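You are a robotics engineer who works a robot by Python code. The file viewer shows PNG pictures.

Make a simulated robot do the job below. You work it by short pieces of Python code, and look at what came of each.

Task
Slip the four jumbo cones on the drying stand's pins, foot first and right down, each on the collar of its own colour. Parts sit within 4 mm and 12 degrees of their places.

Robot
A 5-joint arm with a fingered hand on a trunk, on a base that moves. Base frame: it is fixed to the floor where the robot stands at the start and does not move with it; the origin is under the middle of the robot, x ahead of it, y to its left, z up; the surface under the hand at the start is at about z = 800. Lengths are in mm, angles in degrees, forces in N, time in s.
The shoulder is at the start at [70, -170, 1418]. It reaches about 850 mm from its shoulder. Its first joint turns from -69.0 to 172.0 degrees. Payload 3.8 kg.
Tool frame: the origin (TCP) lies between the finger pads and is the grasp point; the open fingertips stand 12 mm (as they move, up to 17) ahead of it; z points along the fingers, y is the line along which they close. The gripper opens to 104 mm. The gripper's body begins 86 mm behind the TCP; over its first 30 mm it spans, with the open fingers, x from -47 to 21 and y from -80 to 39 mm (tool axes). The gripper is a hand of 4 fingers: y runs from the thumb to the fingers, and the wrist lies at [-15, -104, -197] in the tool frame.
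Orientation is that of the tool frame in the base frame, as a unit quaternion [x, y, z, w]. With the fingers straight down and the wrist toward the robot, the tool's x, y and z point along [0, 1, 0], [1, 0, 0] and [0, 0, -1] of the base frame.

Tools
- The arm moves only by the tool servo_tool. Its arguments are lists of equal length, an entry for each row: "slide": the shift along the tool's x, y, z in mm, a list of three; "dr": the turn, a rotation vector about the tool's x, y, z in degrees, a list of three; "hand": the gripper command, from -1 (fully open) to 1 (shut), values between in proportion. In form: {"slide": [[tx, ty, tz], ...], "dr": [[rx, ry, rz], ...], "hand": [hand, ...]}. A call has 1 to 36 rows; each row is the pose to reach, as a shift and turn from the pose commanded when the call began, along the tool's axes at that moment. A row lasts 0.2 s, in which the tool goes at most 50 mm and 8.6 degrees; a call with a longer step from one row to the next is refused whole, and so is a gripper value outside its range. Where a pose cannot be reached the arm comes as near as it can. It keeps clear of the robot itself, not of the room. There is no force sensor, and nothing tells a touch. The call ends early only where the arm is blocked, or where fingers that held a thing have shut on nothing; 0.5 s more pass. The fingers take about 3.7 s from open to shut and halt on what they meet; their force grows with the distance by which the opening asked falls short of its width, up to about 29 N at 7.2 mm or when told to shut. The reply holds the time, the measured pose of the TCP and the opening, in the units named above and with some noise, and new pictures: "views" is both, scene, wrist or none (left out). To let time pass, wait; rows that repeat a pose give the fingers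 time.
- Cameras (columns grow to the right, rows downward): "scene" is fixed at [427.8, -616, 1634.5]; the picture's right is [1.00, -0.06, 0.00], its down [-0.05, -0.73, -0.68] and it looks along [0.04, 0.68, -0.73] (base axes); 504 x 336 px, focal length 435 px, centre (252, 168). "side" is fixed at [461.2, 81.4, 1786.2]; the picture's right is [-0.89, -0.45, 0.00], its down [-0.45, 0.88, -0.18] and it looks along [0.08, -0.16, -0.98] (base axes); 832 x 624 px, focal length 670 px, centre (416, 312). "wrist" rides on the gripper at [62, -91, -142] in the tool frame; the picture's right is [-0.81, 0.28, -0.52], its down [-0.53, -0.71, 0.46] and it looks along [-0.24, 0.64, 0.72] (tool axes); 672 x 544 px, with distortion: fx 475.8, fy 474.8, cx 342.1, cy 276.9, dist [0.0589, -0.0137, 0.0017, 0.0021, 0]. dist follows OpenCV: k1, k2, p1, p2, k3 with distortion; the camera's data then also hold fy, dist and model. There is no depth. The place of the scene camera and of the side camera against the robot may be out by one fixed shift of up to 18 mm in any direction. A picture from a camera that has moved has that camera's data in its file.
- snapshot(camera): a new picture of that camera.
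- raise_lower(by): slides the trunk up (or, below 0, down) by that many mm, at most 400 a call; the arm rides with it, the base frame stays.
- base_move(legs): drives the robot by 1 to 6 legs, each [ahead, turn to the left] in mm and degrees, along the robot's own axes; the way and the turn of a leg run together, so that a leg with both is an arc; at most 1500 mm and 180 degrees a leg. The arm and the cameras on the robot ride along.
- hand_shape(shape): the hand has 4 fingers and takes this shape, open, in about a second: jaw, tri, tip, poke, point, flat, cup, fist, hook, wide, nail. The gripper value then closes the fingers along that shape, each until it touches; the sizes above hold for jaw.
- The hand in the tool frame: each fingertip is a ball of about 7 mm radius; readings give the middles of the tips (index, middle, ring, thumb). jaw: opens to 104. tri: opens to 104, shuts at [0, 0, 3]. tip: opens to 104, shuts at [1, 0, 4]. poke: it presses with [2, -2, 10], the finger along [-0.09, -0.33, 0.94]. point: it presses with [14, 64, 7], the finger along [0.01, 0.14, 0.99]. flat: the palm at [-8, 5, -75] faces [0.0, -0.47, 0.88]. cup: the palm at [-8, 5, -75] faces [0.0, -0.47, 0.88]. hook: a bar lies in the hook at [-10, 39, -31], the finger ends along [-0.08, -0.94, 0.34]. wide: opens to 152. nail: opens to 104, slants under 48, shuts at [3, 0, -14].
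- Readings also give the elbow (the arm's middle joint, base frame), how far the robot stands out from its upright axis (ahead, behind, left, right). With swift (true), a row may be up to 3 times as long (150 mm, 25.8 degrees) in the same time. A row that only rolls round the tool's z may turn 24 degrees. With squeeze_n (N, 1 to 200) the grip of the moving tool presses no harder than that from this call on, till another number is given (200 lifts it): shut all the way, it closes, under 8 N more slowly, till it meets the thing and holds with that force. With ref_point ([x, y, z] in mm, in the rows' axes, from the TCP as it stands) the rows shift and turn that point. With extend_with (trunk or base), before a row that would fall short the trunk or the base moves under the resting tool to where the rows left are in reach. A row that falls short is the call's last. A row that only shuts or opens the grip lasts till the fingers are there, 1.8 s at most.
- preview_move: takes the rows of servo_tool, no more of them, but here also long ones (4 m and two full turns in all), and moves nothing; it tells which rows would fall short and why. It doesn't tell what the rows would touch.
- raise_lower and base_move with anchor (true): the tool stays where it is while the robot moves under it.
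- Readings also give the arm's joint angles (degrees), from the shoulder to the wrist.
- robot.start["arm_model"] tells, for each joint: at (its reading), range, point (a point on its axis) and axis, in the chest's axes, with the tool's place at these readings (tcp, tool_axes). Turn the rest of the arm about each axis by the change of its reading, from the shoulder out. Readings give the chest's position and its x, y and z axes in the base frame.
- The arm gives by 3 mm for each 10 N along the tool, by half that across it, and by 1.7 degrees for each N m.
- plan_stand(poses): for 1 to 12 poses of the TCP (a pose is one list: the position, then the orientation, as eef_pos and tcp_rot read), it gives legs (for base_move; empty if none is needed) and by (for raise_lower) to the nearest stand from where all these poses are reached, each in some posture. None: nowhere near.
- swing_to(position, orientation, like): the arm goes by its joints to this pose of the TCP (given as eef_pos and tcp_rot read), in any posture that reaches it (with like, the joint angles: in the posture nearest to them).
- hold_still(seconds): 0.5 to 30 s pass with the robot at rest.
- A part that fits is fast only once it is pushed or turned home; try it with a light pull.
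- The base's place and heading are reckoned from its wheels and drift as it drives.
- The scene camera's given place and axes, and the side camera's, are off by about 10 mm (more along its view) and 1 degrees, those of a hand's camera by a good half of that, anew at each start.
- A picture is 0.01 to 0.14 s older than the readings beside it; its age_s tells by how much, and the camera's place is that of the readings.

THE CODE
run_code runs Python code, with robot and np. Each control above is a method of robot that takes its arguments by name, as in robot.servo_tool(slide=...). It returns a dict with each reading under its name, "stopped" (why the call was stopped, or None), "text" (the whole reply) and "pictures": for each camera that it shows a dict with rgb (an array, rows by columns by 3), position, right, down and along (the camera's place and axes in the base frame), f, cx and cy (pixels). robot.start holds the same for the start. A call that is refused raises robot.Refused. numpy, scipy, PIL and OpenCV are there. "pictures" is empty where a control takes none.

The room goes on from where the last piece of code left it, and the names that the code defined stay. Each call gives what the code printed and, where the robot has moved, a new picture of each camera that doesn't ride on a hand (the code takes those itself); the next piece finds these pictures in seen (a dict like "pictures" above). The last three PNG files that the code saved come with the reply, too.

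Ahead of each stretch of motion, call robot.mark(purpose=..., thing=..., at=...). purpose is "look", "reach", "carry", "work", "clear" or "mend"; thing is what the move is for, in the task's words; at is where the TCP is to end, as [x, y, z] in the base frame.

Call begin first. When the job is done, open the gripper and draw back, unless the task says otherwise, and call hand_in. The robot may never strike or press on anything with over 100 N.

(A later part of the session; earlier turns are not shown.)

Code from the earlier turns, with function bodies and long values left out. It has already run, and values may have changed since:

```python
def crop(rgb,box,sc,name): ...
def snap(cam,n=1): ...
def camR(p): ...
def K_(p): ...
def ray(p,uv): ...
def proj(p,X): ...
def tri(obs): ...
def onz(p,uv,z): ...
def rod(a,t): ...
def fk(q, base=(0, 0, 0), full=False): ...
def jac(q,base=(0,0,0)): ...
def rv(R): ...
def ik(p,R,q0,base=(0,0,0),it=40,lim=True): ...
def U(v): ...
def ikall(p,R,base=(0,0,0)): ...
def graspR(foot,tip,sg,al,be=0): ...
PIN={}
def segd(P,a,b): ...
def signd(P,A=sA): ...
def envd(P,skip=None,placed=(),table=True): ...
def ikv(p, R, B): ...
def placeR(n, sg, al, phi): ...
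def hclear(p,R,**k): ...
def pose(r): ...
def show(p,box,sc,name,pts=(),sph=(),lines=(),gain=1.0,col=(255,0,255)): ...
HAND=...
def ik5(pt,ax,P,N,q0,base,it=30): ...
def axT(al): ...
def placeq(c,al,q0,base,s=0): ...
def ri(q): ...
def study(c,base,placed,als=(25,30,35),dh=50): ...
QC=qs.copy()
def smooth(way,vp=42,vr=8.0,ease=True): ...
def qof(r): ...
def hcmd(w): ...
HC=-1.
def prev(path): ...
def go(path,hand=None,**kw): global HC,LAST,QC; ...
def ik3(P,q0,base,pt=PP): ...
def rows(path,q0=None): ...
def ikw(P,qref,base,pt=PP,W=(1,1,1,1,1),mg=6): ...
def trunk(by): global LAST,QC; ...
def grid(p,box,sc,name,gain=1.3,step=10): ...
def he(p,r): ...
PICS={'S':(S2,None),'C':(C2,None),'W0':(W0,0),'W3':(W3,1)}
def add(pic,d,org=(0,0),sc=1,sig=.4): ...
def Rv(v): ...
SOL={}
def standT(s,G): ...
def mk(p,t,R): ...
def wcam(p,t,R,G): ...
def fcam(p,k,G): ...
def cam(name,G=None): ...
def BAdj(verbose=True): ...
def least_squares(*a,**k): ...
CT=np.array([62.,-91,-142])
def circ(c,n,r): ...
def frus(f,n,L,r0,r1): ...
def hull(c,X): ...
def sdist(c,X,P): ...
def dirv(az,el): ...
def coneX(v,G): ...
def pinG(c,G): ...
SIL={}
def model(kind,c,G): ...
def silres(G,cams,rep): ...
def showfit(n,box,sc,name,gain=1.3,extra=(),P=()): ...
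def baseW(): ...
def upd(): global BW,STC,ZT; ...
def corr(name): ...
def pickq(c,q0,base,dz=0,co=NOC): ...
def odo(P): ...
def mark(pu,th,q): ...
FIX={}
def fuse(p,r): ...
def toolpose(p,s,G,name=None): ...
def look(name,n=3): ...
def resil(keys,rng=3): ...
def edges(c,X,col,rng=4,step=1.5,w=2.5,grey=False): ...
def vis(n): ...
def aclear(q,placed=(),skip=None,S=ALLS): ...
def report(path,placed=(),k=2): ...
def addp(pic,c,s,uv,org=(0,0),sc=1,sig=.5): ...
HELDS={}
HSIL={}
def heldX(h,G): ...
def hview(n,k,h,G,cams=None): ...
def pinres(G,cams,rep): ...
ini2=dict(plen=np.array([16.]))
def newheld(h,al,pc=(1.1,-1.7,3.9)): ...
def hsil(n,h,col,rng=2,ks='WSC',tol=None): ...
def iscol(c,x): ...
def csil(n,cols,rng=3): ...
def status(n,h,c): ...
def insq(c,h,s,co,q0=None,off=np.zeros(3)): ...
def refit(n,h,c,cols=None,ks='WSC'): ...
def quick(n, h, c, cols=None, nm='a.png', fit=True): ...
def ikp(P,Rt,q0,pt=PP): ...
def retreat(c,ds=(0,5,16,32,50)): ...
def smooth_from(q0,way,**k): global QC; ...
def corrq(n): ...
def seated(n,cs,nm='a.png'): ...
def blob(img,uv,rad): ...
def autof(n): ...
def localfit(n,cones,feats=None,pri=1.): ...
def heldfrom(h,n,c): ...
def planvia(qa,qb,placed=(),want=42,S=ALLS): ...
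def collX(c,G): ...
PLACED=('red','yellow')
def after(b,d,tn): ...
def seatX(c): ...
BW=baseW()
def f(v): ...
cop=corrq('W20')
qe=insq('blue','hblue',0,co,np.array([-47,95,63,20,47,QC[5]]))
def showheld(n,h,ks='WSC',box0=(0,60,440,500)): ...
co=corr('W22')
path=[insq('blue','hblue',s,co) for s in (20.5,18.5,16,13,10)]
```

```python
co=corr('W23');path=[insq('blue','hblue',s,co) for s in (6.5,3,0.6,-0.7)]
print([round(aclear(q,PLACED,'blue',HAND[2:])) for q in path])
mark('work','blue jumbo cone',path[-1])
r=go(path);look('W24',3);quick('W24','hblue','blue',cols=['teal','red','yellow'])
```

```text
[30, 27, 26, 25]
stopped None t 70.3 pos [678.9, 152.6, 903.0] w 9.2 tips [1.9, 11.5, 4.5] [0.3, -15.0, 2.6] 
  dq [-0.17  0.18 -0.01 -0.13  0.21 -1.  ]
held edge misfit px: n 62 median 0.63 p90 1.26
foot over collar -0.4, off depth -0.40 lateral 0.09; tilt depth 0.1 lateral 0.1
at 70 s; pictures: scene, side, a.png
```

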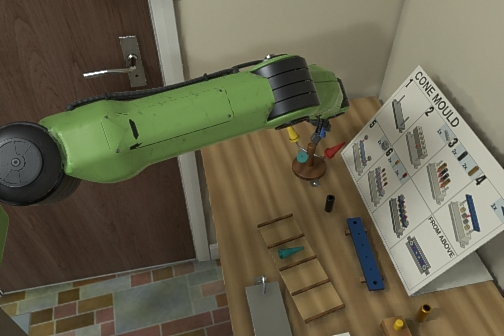

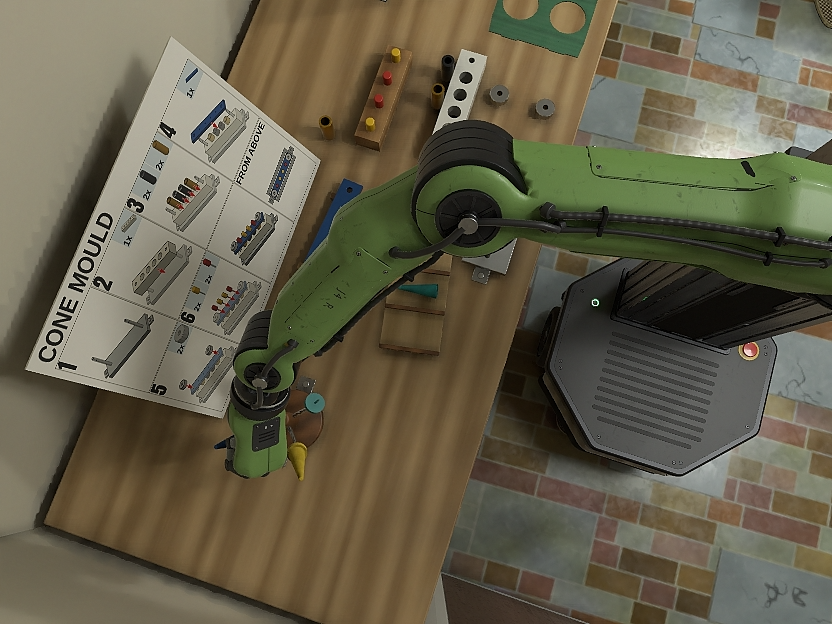

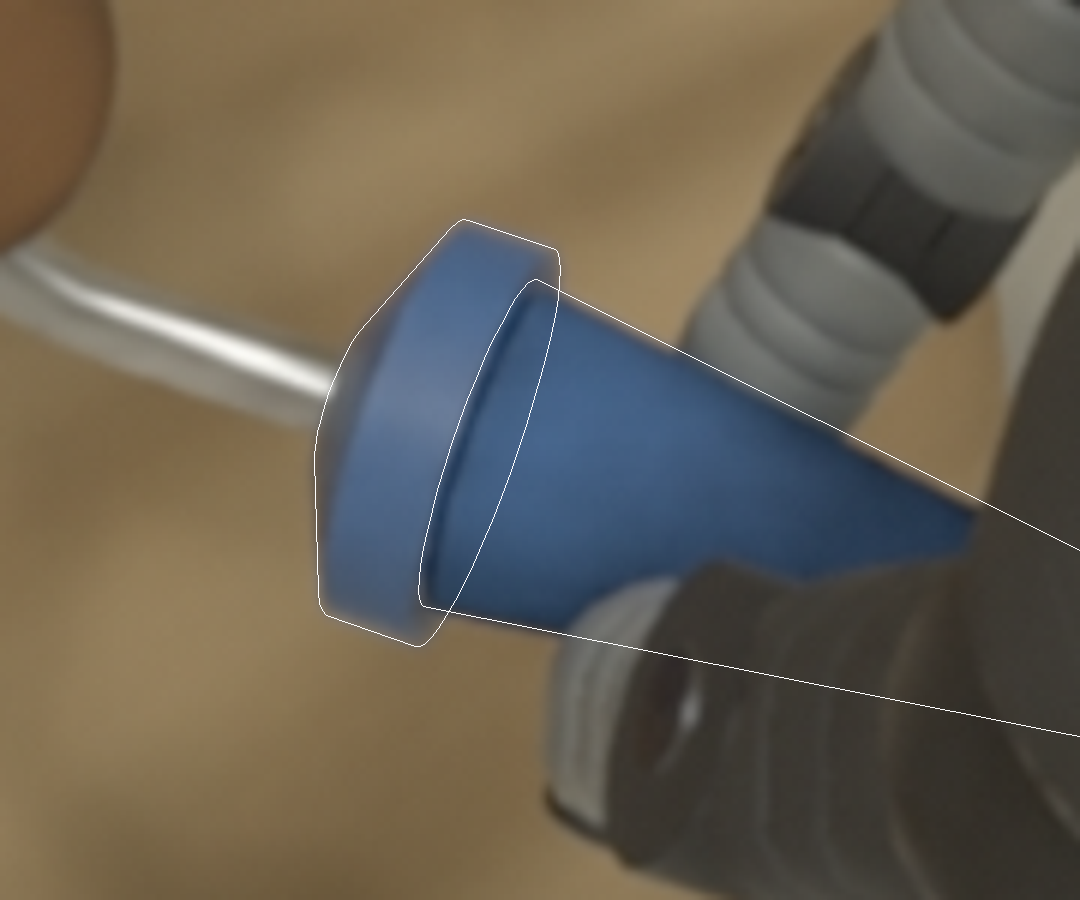

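```python
PLACED=('red','yellow','blue');OPEN=np.vstack([HAND,[[0,20,3.5,7],[0,-20,3,7]]])
ret=retreat('blue');print(prev(ret),[round(aclear(q,PLACED,'blue',HAND)) for q in ret],[round(aclear(q,PLACED,S=OPEN)) for q in ret]);report(ret,PLACED,1)
cop=(cop[0]+[0,0,-.6],cop[1])
qt,e,al=pickq('teal',[-62,76,58,68,86],BW,22,cop);print(qt,e,al,pickq('teal',qt,BW,0,cop))
qt2=pickq('teal',qt,BW,38,cop)[0]
path=smooth_from(ret[-1],planvia(ret[-1],qt2,PLACED,S=OPEN)+[qt],vr=7.5,vp=36);print(len(path));report(path,PLACED,1)
```

```text
retreat turn [-4.04 13.    7.47]
every row is in reach [18, 22, 32, 34, 43] [1, 2, 7, 18, 30]
[-51, 99, 63, 20, 50] [668, 188, 905] clr -16 stand px [221, 297]
[-50, 99, 61, 24, 50] [667, 187, 910] clr -13 stand px [213, 299]
[-50, 100, 58, 32, 51] [664, 186, 921] clr -5 stand px [195, 309]
[-50, 101, 54, 40, 53] [658, 184, 936] clr 7 stand px [176, 328]
[-50, 102, 50, 48, 55] [652, 182, 952] clr 23 stand px [159, 351]
[ -61.83   74.82   50.23   78.11   88.51 1250.  ] 3.6851882657834234e-07 39.1629691241961 (array([ -62.25,   73.92,   53.1 ,   71.64,   84.74, 1250.  ]), np.float64(0.0013109119493397929), np.float64(34.503548900134376))
[ 5.17  2.48 -5.75 16.51  1.66  0.77  0.04 -0.96  1.04  0.15] [1000, 925, 924]
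13
[-49, 101, 49, 51, 57] [647, 174, 954] clr 32 stand px [179, 372]
[-49, 100, 47, 59, 60] [636, 155, 956] clr 43 stand px [223, 409]
[-48, 98, 46, 66, 64] [625, 135, 957] clr 44 stand px [273, 440]
[-48, 96, 44, 72, 67] [614, 112, 956] clr 33 stand px [332, 459]
[-49, 94, 43, 77, 70] [603, 86, 951] clr 34 stand px [399, 465]
[-50, 92, 43, 81, 74] [592, 59, 942] clr 41 stand px [474, 454]
[-52, 89, 44, 83, 77] [583, 30, 929] clr 49 stand px [549, 418]
[-53, 87, 45, 84, 80] [576, 1, 914] clr 51 stand px [616, 363]
[-55, 84, 46, 85, 83] [569, -28, 898] clr 63 stand px [671, 293]
[-57, 81, 46, 84, 86] [563, -57, 882] clr 66 stand px [712, 210]
[-59, 78, 47, 84, 89] [557, -86, 867] clr 48 stand px [736, 118]
[-62, 75, 49, 82, 91] [551, -115, 853] clr 32 stand px [749, 21]
[-62, 75, 50, 78, 89] [551, -114, 839] clr 20 stand px [758, 13]
at 70 s; pictures: scene, side
```

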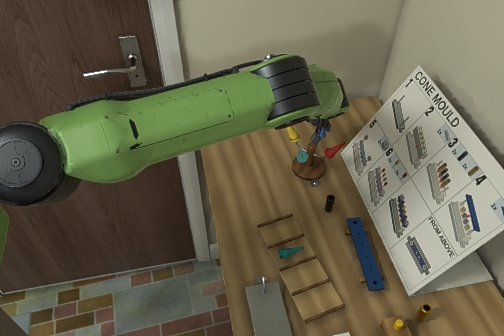

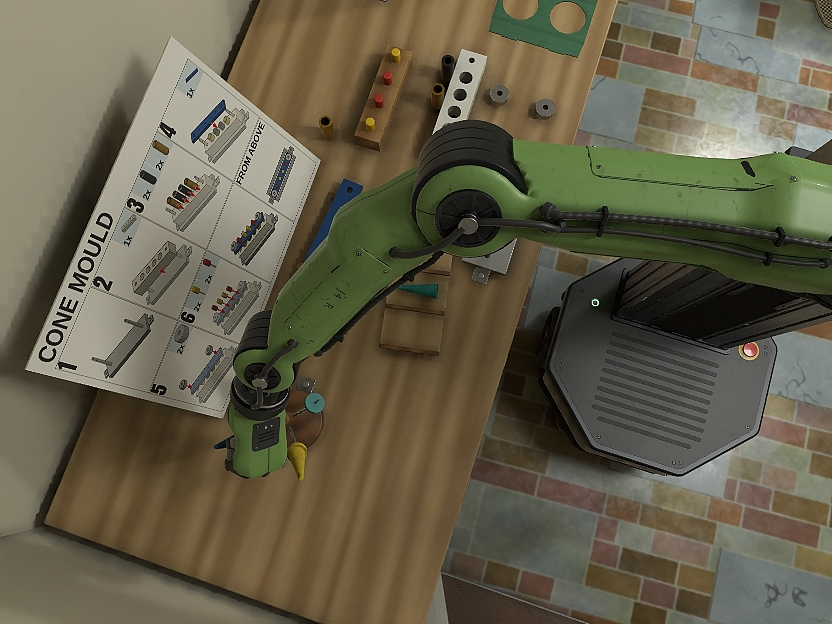

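```python
mark('clear','blue jumbo cone',ret[-1])
r=go(ret,hand=hcmd(25));assert not r['stopped'];look('W25',2)
W25=wcam(PICS['W25'][0],*toolpose(*PICS['W25'],SOL),SOL)
for n in ('W23','W24','W25'):PICS.pop(n)
pv=prev(path);assert pv.startswith('every'),pv
mark('reach','teal jumbo cone',pickq('teal',qt,BW,0,cop)[0])
r=go(path);look('W26',3)
localfit('W26',['teal'],feats={})
t,R=toolpose(*PICS['W26'],SOL,'W26');tp=[(t+R@np.array(x),7) for x in ([0,20,3.7],[.3,-19.7,2.9])]
u=proj(cam('S'),t)[0].astype(int);show(fcam(FIX['W26']['S'],'S',SOL),(u[0]-45,u[1]-45,u[0]+45,u[1]+45),8,'b.png',sph=tp,gain=1.4)
showfit(W25,(0,100,480,544),2.5,'c.png')
```

```text
stopped None t 72.6 pos [660.9, 149.0, 951.0] w 22.3 tips [-0.7, 19.7, 3.7] [0.2, -21.6, 3.0] 
  dq [ 0.06 -0.05  0.04 -0.19  0.05 -1.  ]
stopped None t 75.5 pos [543.6, -141.8, 838.4] w 22.3 tips [-0.7, 19.7, 3.7] [0.2, -21.6, 3.0] 
  dq [ 0.03 -0.02  0.07  0.09  0.29 -1.  ]
local [-0.36  0.83  0.6   0.    0.03 -0.04] {} {'teal': 63}
pinch - grip point [ 0.04  1.   21.88] corr [-2.44  3.53 -0.22]
at 76 s; pictures: scene, side, a.png, b.png, c.png
```

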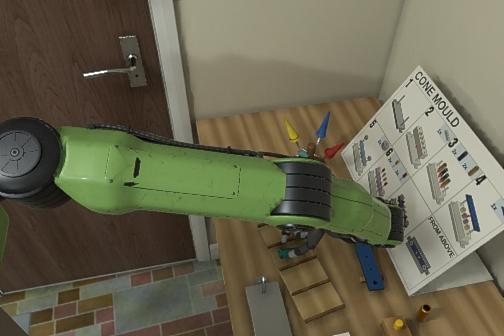

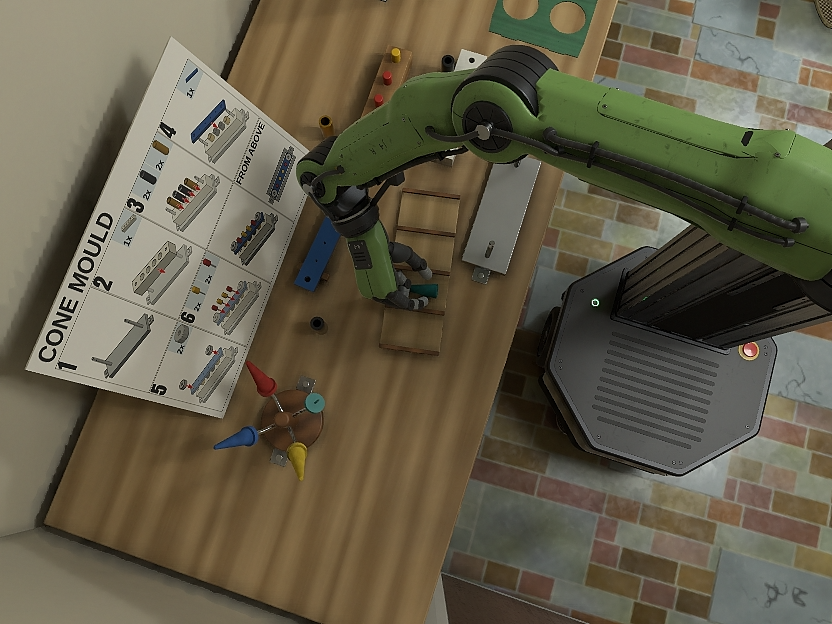

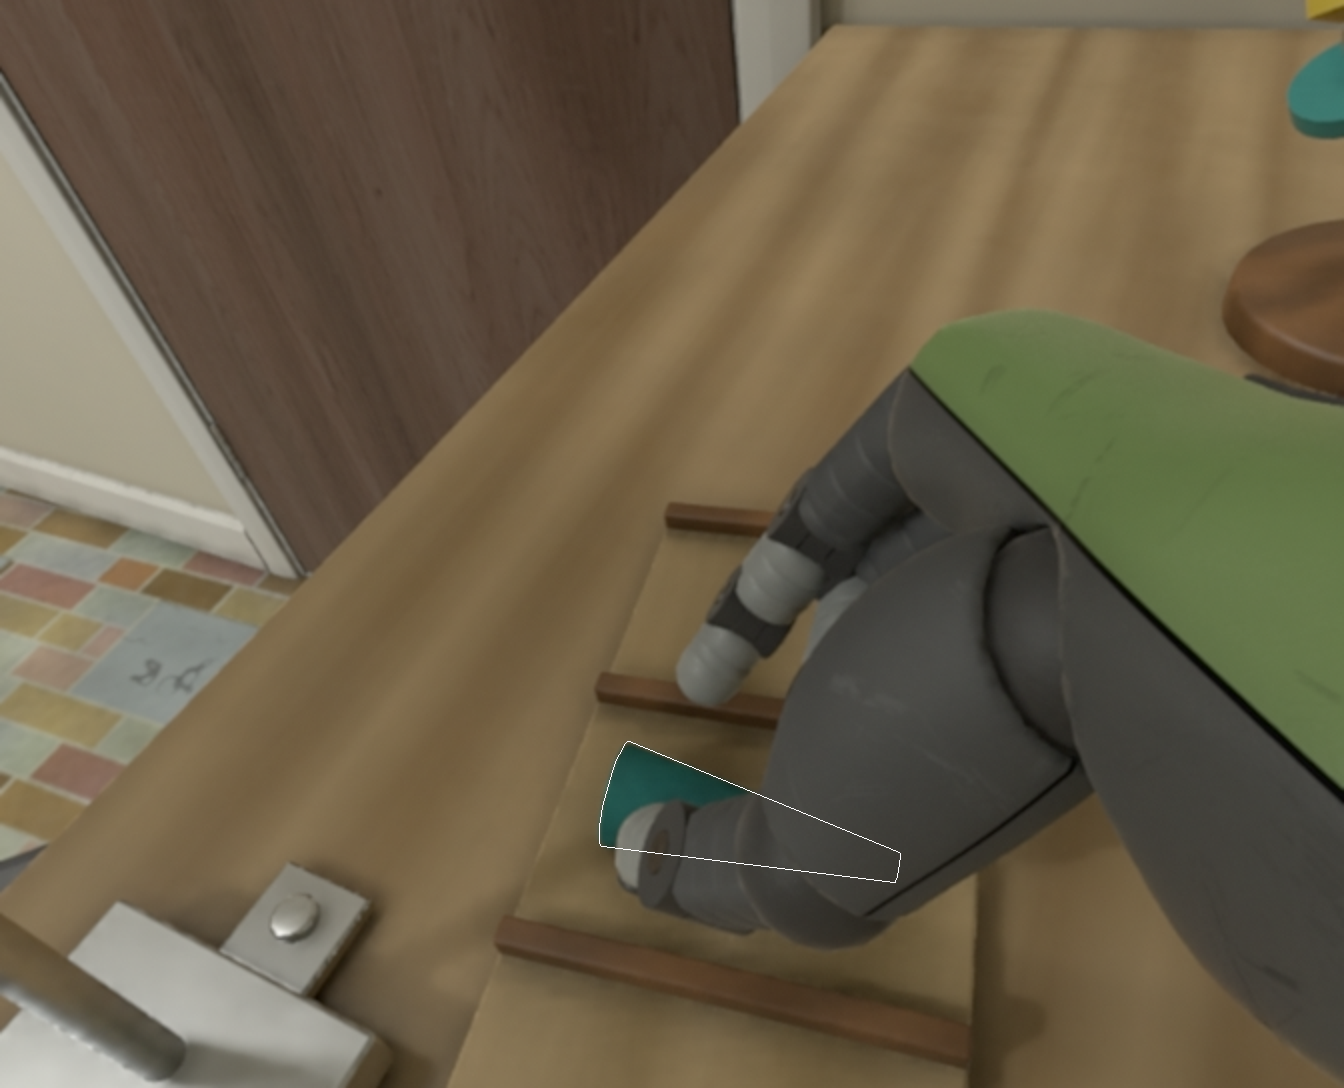

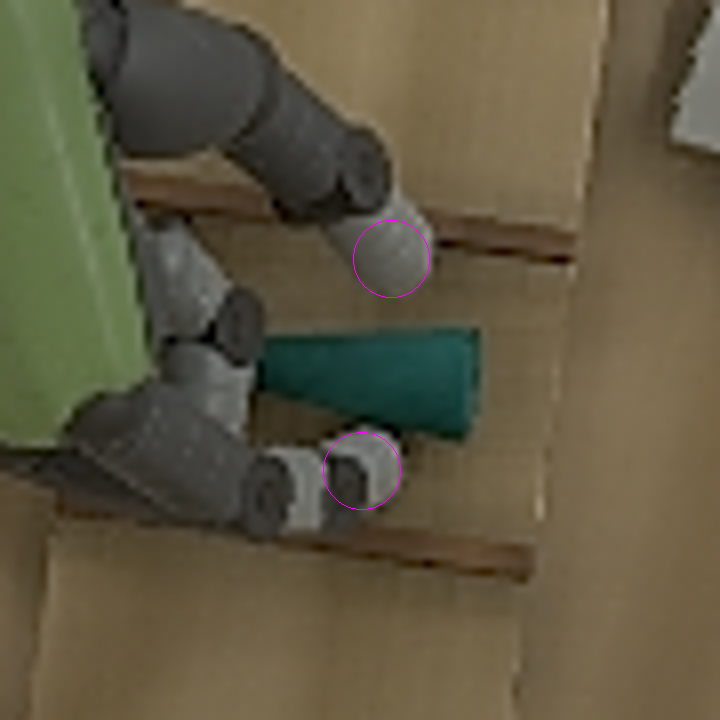

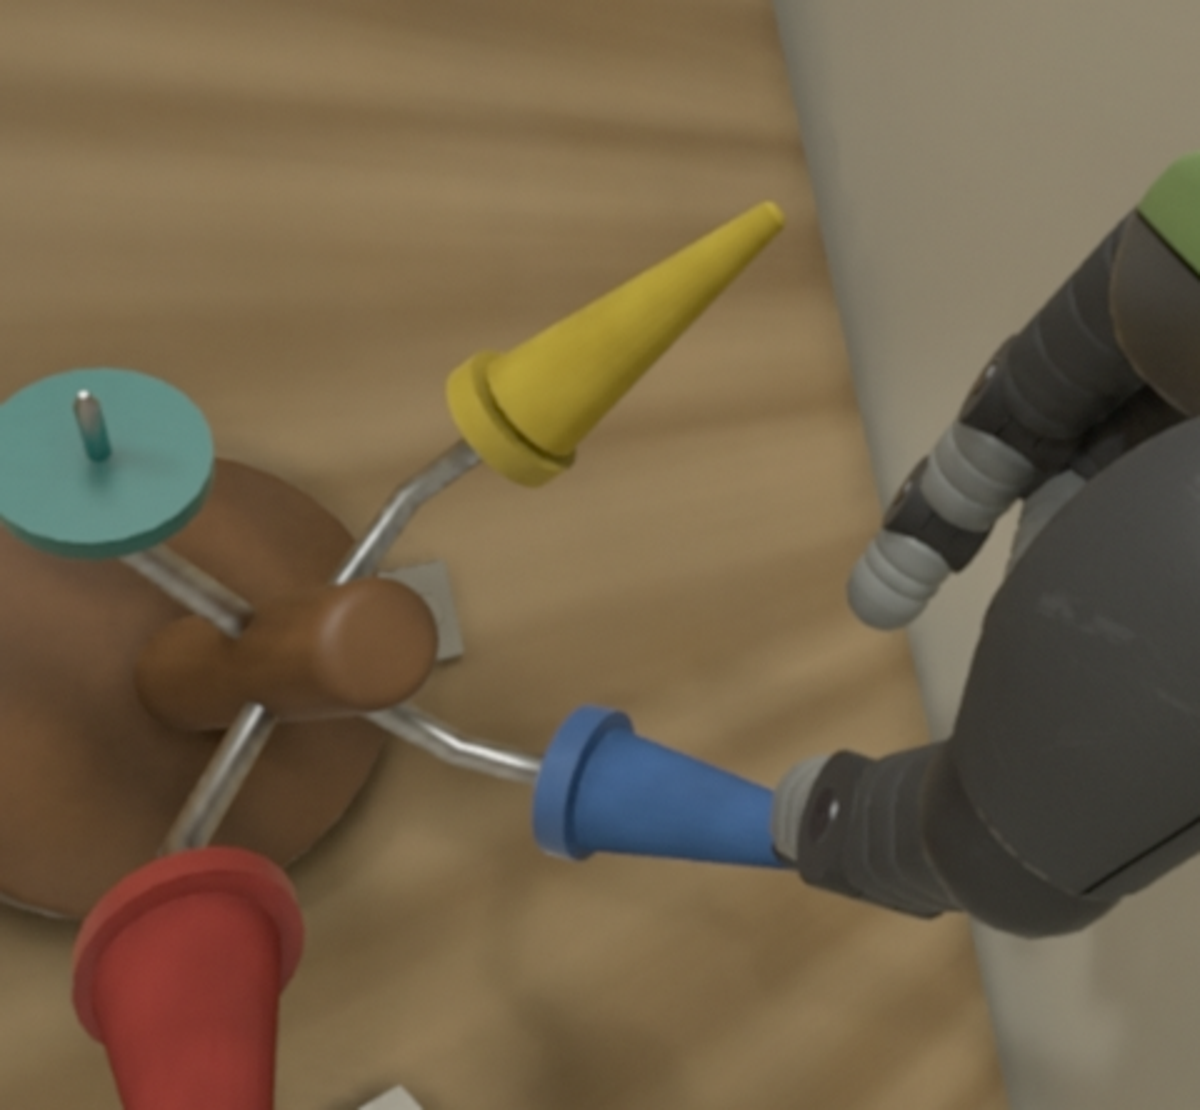

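```python
cop=corrq('W26');path=[pickq('teal',QC,BW,dz,cop)[0] for dz in (17,10,4,1.1)]
pv=prev(path);print(pv,[round(aclear(q,S=HAND)) for q in path]);assert pv.startswith('every')
r=go(path+[path[-1]],hand=[HC]*4+[1]);look('W27',3)
showfit(cam('W27'),(240,280,440,480),5,'a.png',extra=[model('cone','teal',SOL)],gain=1.4)
heldfrom('hteal','W27','teal')
co=(np.array([-1.7,1.5,-1.5]),np.eye(3))
qe=insq('teal','hteal',0,co,np.array([-31,67,42,80,-50,QC[5]]));qb=insq('teal','hteal',38,co,qe)
p,R=fk(qe,BW);print(ri(qe),(envd(p+HAND[:,:3]@R.T,placed=PLACED,skip='teal')-HAND[:,3]).round(),ri(p+R@CT))
lift=[pickq('teal',QC,BW,dz,cop)[0] for dz in (6,16,28)]
path=lift+smooth_from(lift[-1],planvia(lift[-1],qb,PLACED),vr=7.5,vp=32,ease=False)+[insq('teal','hteal',s,co,qe) for s in (31,26,23)];print(len(path));report(path,PLACED,1)
print(prev(path))
```

```text
every row is in reach [31, 25, 20, 18]
stopped None t 77.9 pos [544.2, -144.8, 817.3] w 12.5 tips [1.2, 12.3, 4.1] [1.6, -14.3, 2.7] 
  dq [-0.15  0.14 -0.11  0.13  0.22 -1.3 ]
hteal [ 15.6    1.65  11.89 180.03 -27.23]
[-33, 70, 43, 79, -49, 1250] [19. 40. 65. 42. 31. 54. 45. 45. 60. 53. 54. 70. 94. 89. 26. 51. 58. 51. 66. 79.] [721, -43, 894]
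[-1.37  3.67 -1.74 10.92 -0.34  0.54  0.19  0.4  -1.7   0.38] [398, 398, 398]
28
[-62, 74, 52, 73, 86] [551, -115, 823] clr 6 stand px [776, -5]
[-62, 75, 51, 76, 88] [551, -115, 833] clr 15 stand px [765, 4]
[-62, 75, 50, 80, 90] [551, -115, 845] clr 25 stand px [755, 15]
[-61, 76, 49, 81, 84] [553, -107, 849] clr 31 stand px [772, 88]
[-60, 77, 49, 83, 77] [555, -99, 852] clr 37 stand px [782, 159]
[-60, 77, 48, 84, 71] [556, -90, 856] clr 40 stand px [783, 229]
[-59, 78, 48, 85, 65] [558, -82, 861] clr 43 stand px [778, 296]
[-58, 79, 48, 87, 59] [560, -73, 865] clr 47 stand px [765, 361]
[-57, 79, 47, 88, 52] [562, -65, 870] clr 50 stand px [746, 423]
[-57, 80, 47, 89, 46] [563, -57, 875] clr 53 stand px [721, 481]
[-56, 80, 46, 91, 40] [565, -49, 880] clr 57 stand px [690, 536]
[-55, 80, 46, 92, 33] [566, -41, 884] clr 61 stand px [653, 586]
[-55, 81, 45, 93, 27] [567, -34, 889] clr 64 stand px [610, 631]
[-54, 81, 45, 94, 20] [569, -26, 894] clr 68 stand px [561, 668]
[-53, 81, 45, 95, 13] [570, -18, 898] clr 72 stand px [508, 698]
[-52, 81, 44, 95, 7] [572, -10, 903] clr 72 stand px [451, 718]
[-52, 81, 44, 95, 0] [574, -1, 906] clr 72 stand px [392, 725]
[-51, 81, 44, 95, -7] [576, 8, 910] clr 74 stand px [333, 721]
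[-50, 81, 44, 95, -13] [577, 17, 914] clr 64 stand px [276, 707]
[-49, 81, 44, 94, -20] [580, 27, 918] clr 54 stand px [225, 678]
[-48, 81, 44, 93, -26] [582, 37, 921] clr 45 stand px [181, 639]
[-46, 80, 44, 92, -33] [585, 47, 925] clr 35 stand px [148, 590]
[-45, 80, 44, 90, -39] [587, 58, 929] clr 25 stand px [125, 536]
[-44, 80, 44, 88, -46] [590, 68, 933] clr 17 stand px [112, 479]
[-43, 80, 44, 87, -52] [593, 78, 937] clr 14 stand px [111, 422]
[-41, 78, 44, 85, -51] [595, 81, 931] clr 7 stand px [131, 426]
[-39, 76, 44, 84, -51] [596, 83, 926] clr 2 stand px [145, 429]
[-39, 75, 44, 83, -50] [597, 84, 924] clr -1 stand px [153, 430]
every row is in reach
at 78 s; pictures: scene, side, a.png
```

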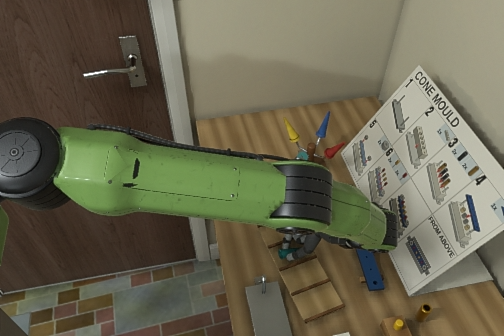

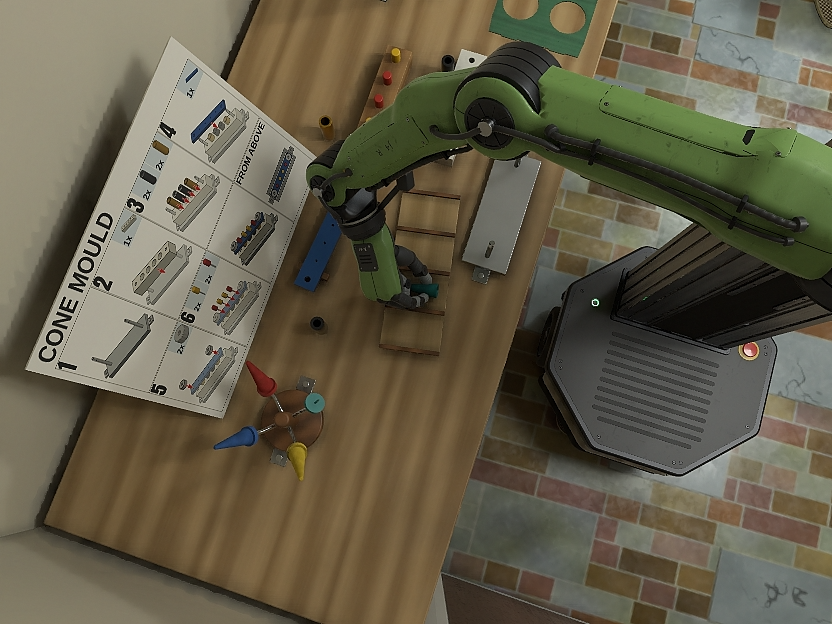

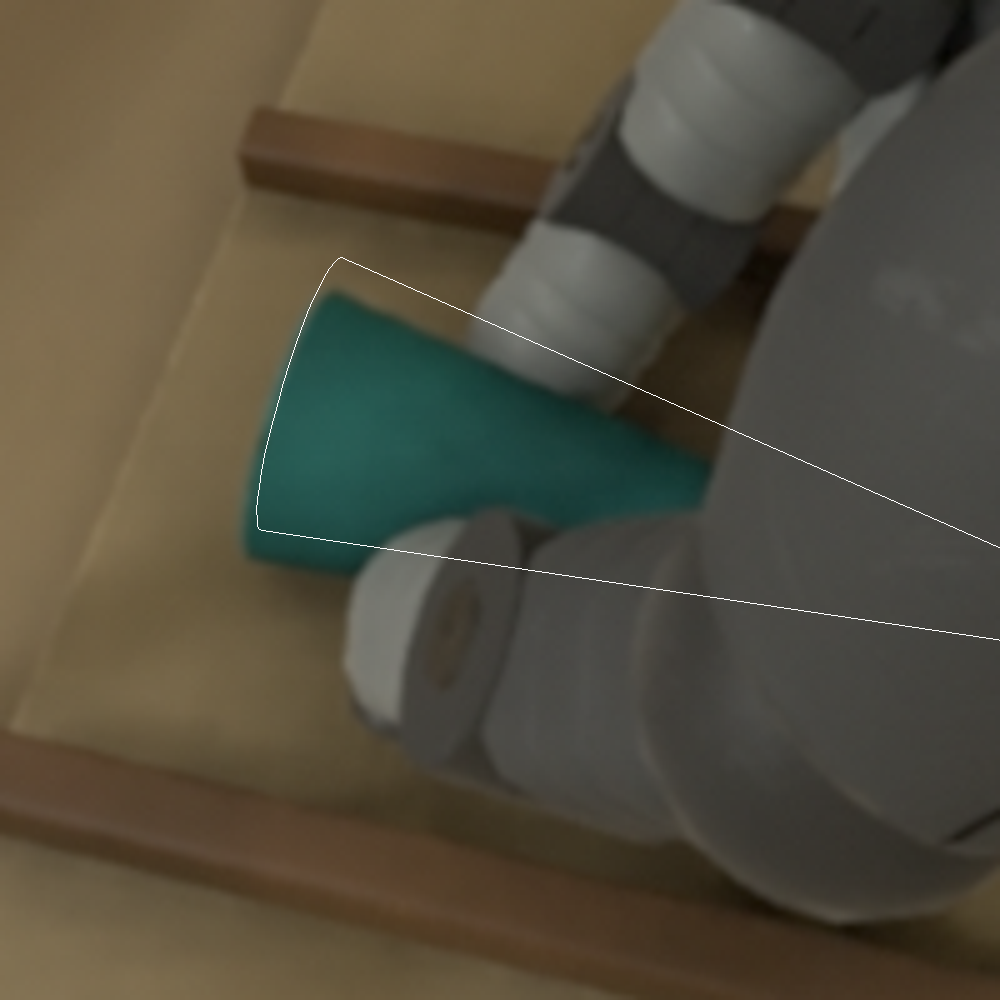

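```python
v=np.array([15.5,-1.4,11.9,180.5,-27.2]);HELDS['hteal']=(v,np.array([.4,-1.45,4.3]));ini2['hteal']=v.copy();SOL['hteal']=v.copy()
for n in ('W26','W27'):PICS.pop(n)
qe=insq('teal','hteal',0,co,qe);qb=insq('teal','hteal',38,co,qe)
path=lift+smooth_from(lift[-1],planvia(lift[-1],qb,PLACED),vr=7.8,vp=32,ease=False)+[insq('teal','hteal',s,co,qe) for s in (31,26,23)]
pv=prev(path);assert pv.startswith('every'),pv
mark('carry','teal jumbo cone',qe)
r=go(path);look('W28',4);SOL['nW28']=np.zeros(6)
showheld('W28','hteal',box0=(0,144,440,544))
```

```text
[-1.07  3.5  -1.2  10.05 -0.1   0.44  0.34  0.17 -1.29  0.37] [379, 379, 379]
stopped None t 83.7 pos [597.7, 52.3, 920.4] w 11.4 tips [0.4, 13.0, 4.1] [0.7, -13.9, 2.7] 
  dq [-0.17 -0.16  0.45 -0.69 -0.07  0.7 ]
at 84 s; pictures: scene, side, a.png, b.png, c.png
```

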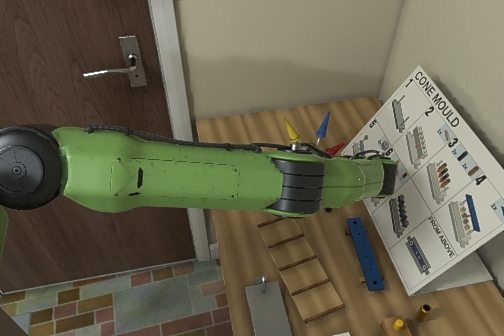

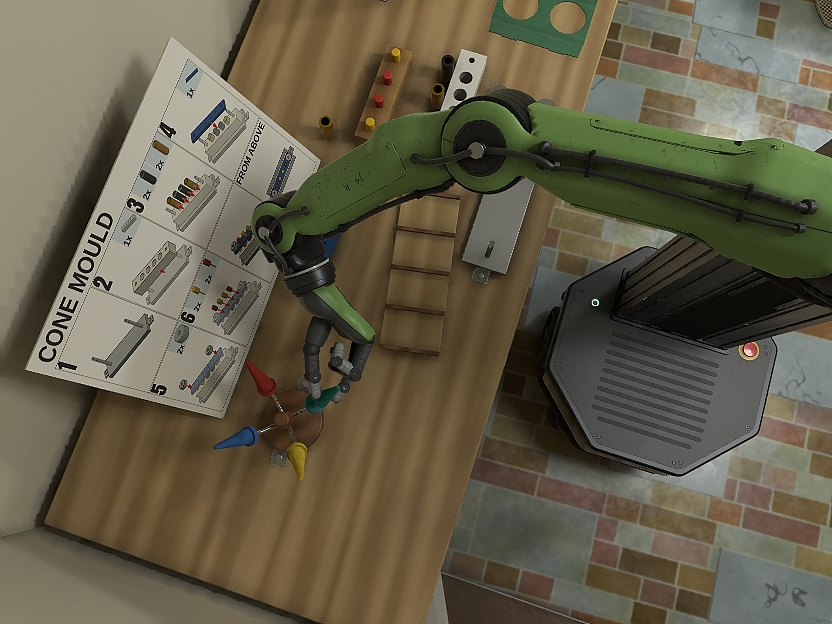

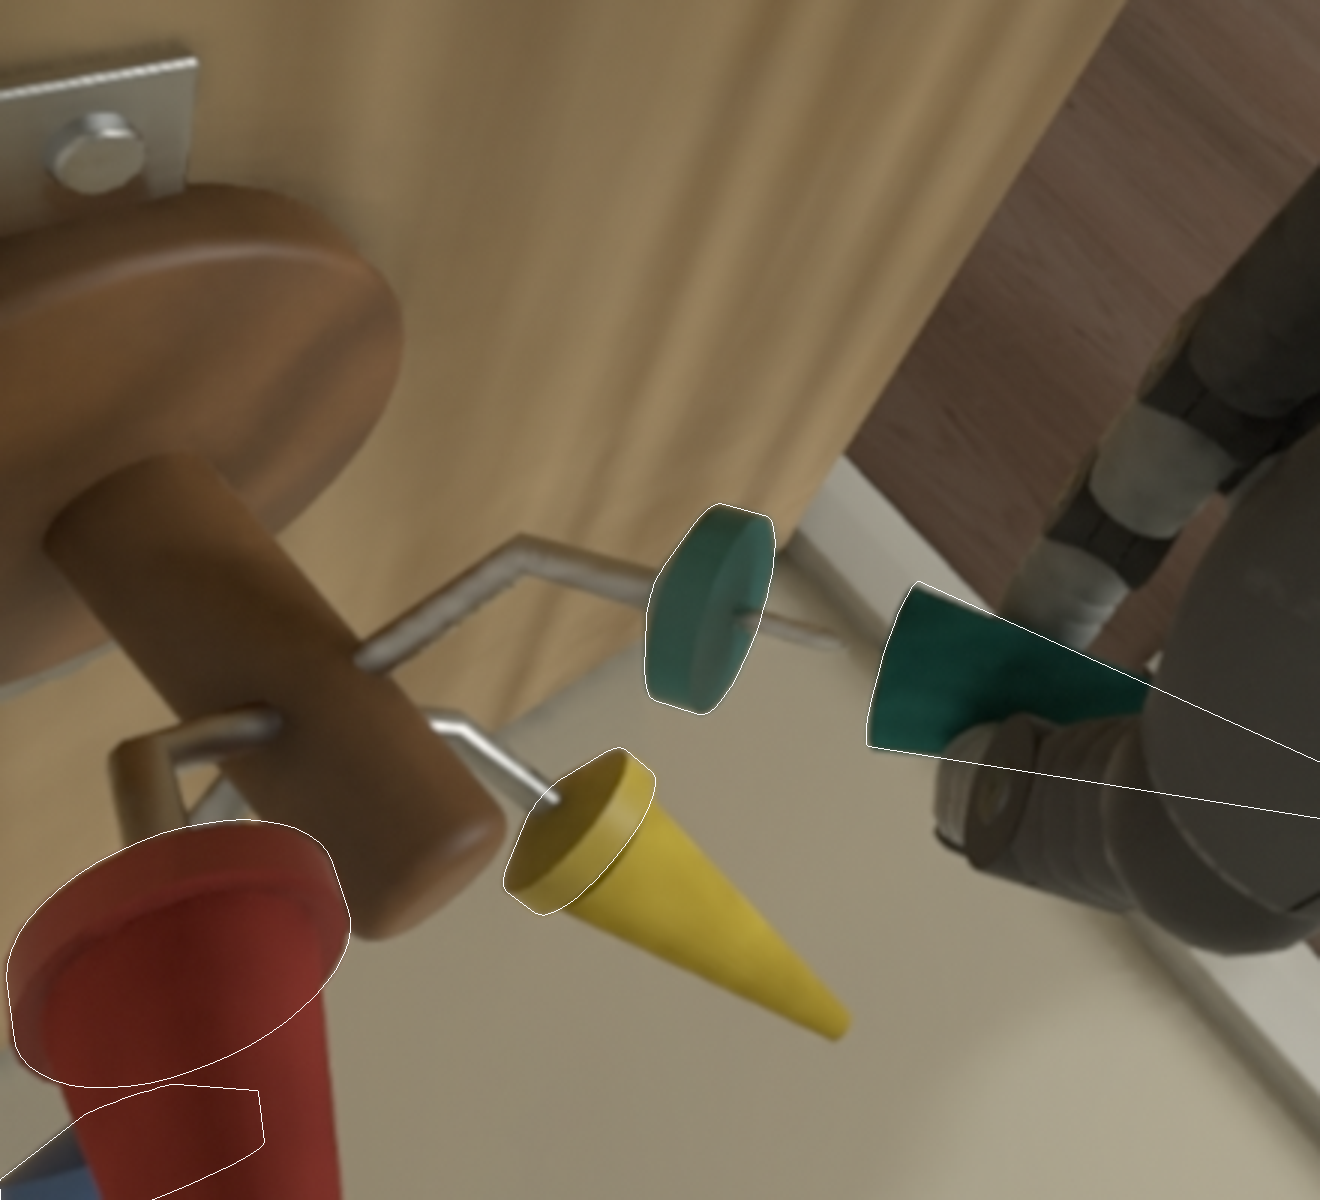

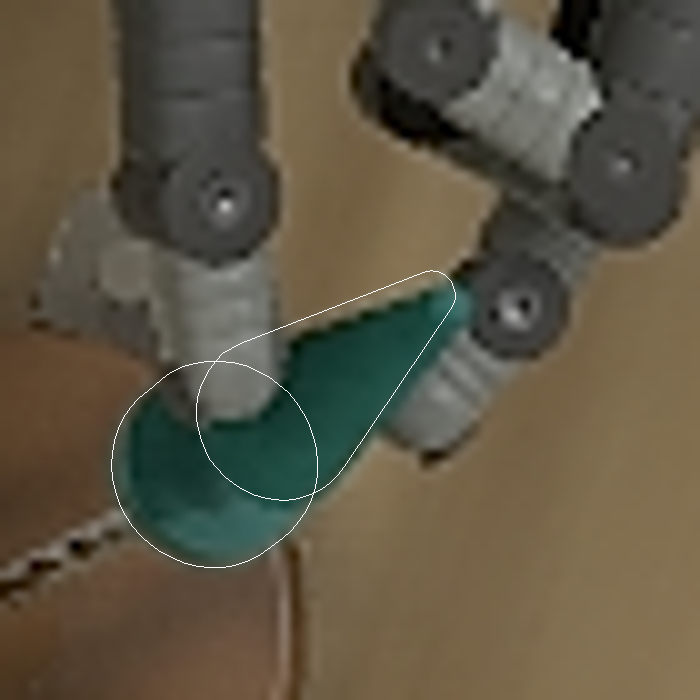

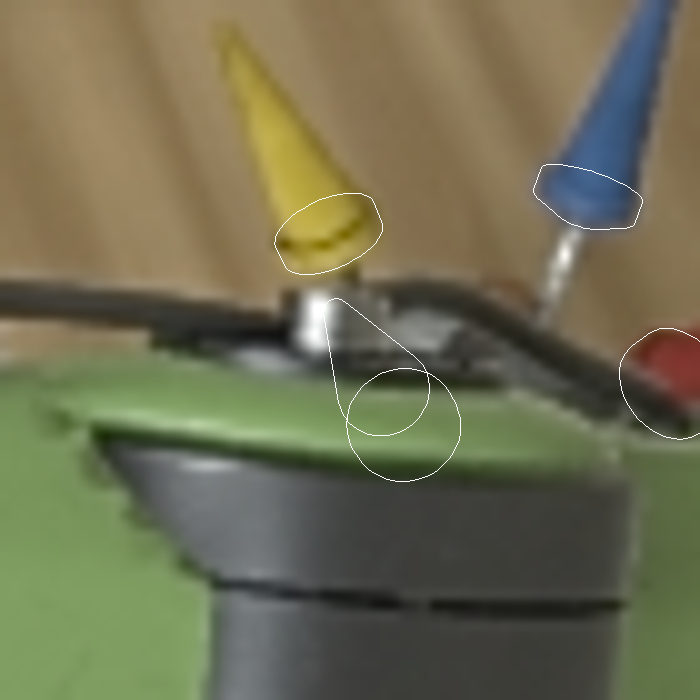

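```python
csil('W28',['teal','yellow','red'],4);hsil('W28','hteal','teal',3,'WS',tol=3.5)
def offcollar():
    P=HSIL['W28','S','hteal'];HSIL['W28','S','hteal']=P[sdist(cam('S'),collX('teal',SOL),P)>1.5]
offcollar();BAdj(False)
csil('W28',['teal','yellow','red'],2);hsil('W28','hteal','teal',1.5,'WS',tol=.8);offcollar()
for x in ('teal','yellow','red'):
    P=SIL['W28','coll',x];SIL['W28','coll',x]=P[np.abs(sdist(cam('W28'),collX(x,SOL),P))<1]
sd=BAdj(False);upd();print(SOL['hteal'],sd['hteal'],SOL['nW28'],corr('W28')[0]);status('W28','hteal','teal')
for h in HELDS:
    v=SOL[h];a=dirv(*v[3:]);print(h,v[:3]+a*((np.array([.4,-1.6,4.3])-v[:3])@a))
showheld('W28','hteal','WS',box0=(0,144,440,544))
```

```text
[ 15.48  -1.58  12.66 177.93 -27.66] [0.28 0.29 0.41 0.34 0.46] [-0.14  0.2  -0.06  0.04  0.05 -0.01] [-2.02  2.58 -2.08]
foot over collar 21.9, off depth 1.57 lateral -0.76; tilt depth 0.9 lateral 2.2
hred [ 0.22 -1.38  4.67]
hyellow [ 0.34 -1.41  4.42]
hblue [ 0.6  -1.57  3.89]
hteal [ 0.23 -1.03  4.66]
at 84 s; pictures: a.png, b.png
```

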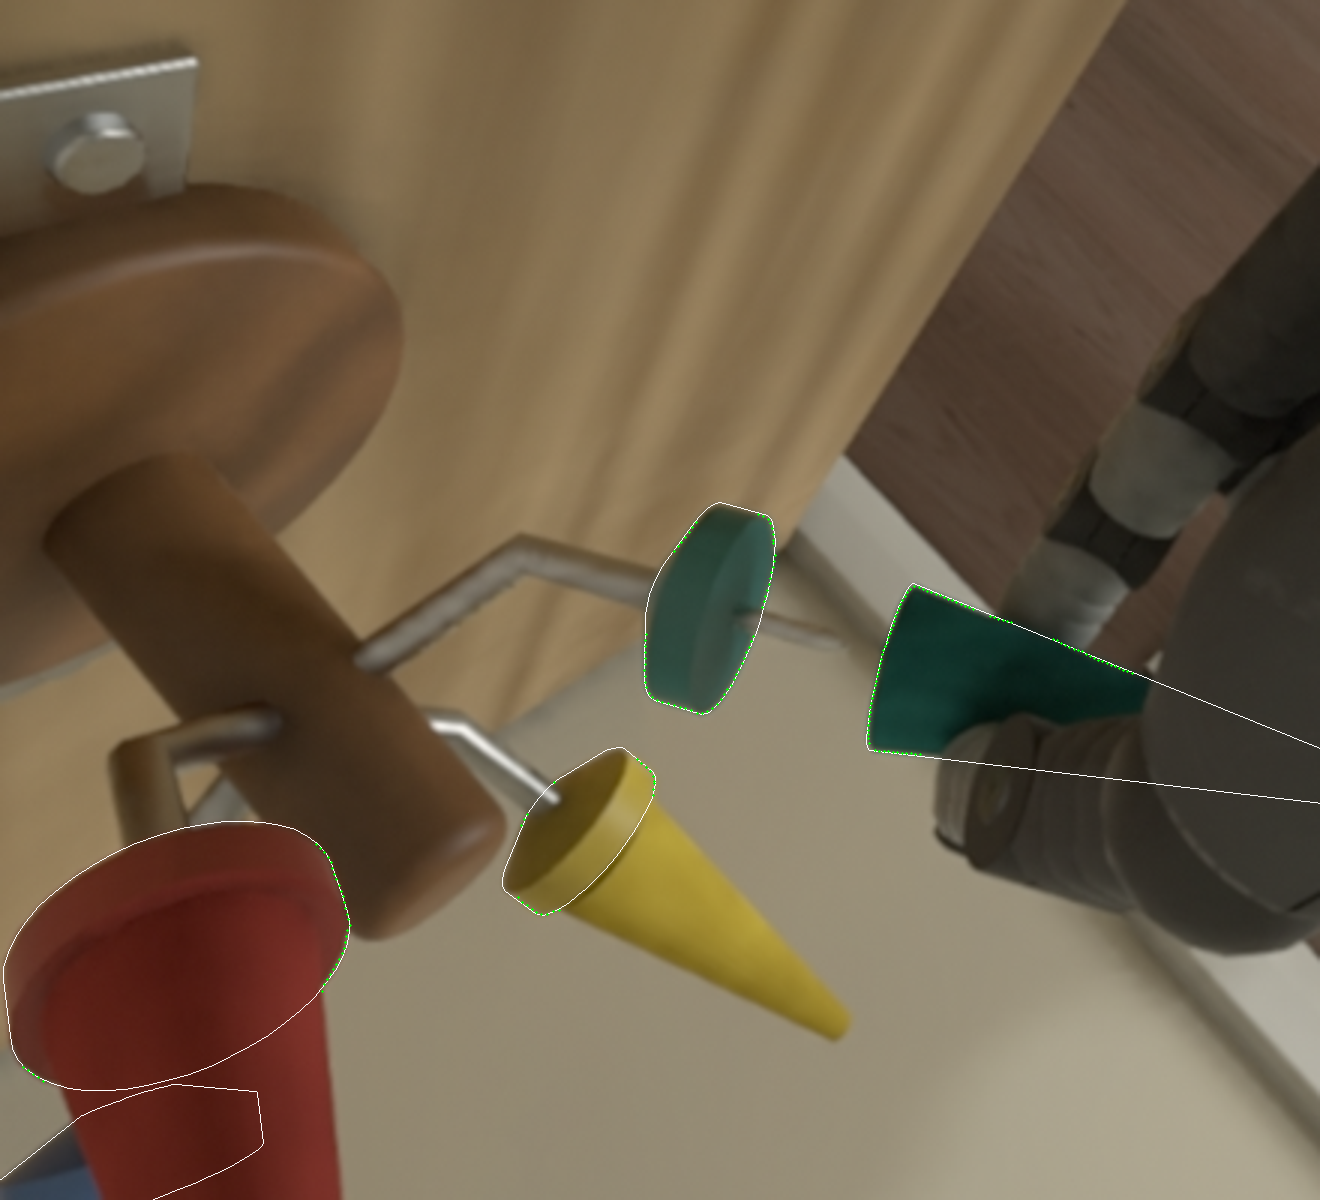

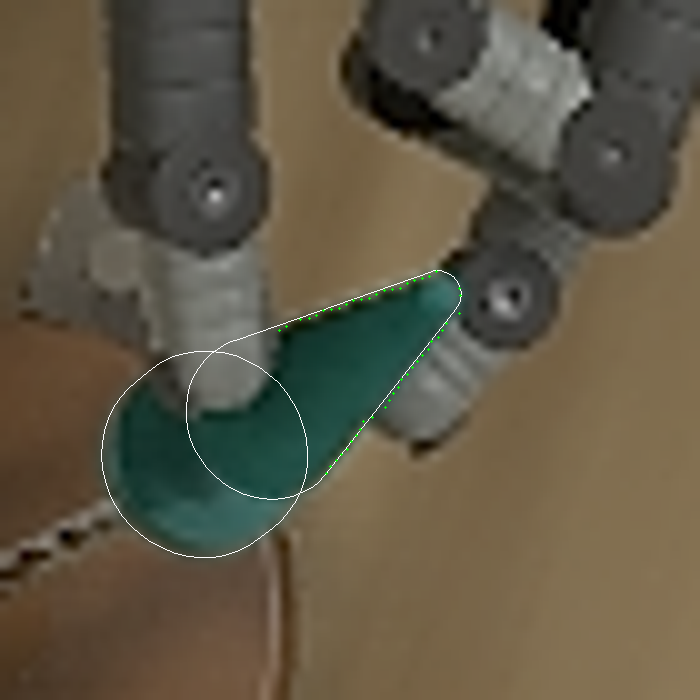

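```python
co=corr('W28');path=[insq('teal','hteal',s,co) for s in (20,18)]
print(path[0]-QC,prev(path));assert np.abs(path[0]-QC).max()<8
r=go(path);look('W29',3);quick('W29','hteal','teal',['teal','yellow','red'])
c_,X=hview('W29','S','hteal',SOL);u=proj(c_,X).mean(0).astype(int);showfit(c_,(u[0]-35,u[1]-35,u[0]+35,u[1]+35),10,'b.png',extra=[X,collX('teal',SOL)])
```

```text
[ 2.24 -1.85 -1.21  0.86  2.96  0.  ] every row is in reach
stopped None t 84.4 pos [601.2, 52.8, 917.5] w 11.4 tips [0.4, 13.0, 4.1] [0.7, -13.9, 2.7] 
  dq [-0.14  0.11  0.14 -0.27  0.18 -1.2 ]
held edge misfit px: n 89 median 0.28 p90 0.49
foot over collar 17.1, off depth -0.36 lateral -0.63; tilt depth -0.0 lateral -0.2
at 84 s; pictures: scene, side, a.png, b.png
```

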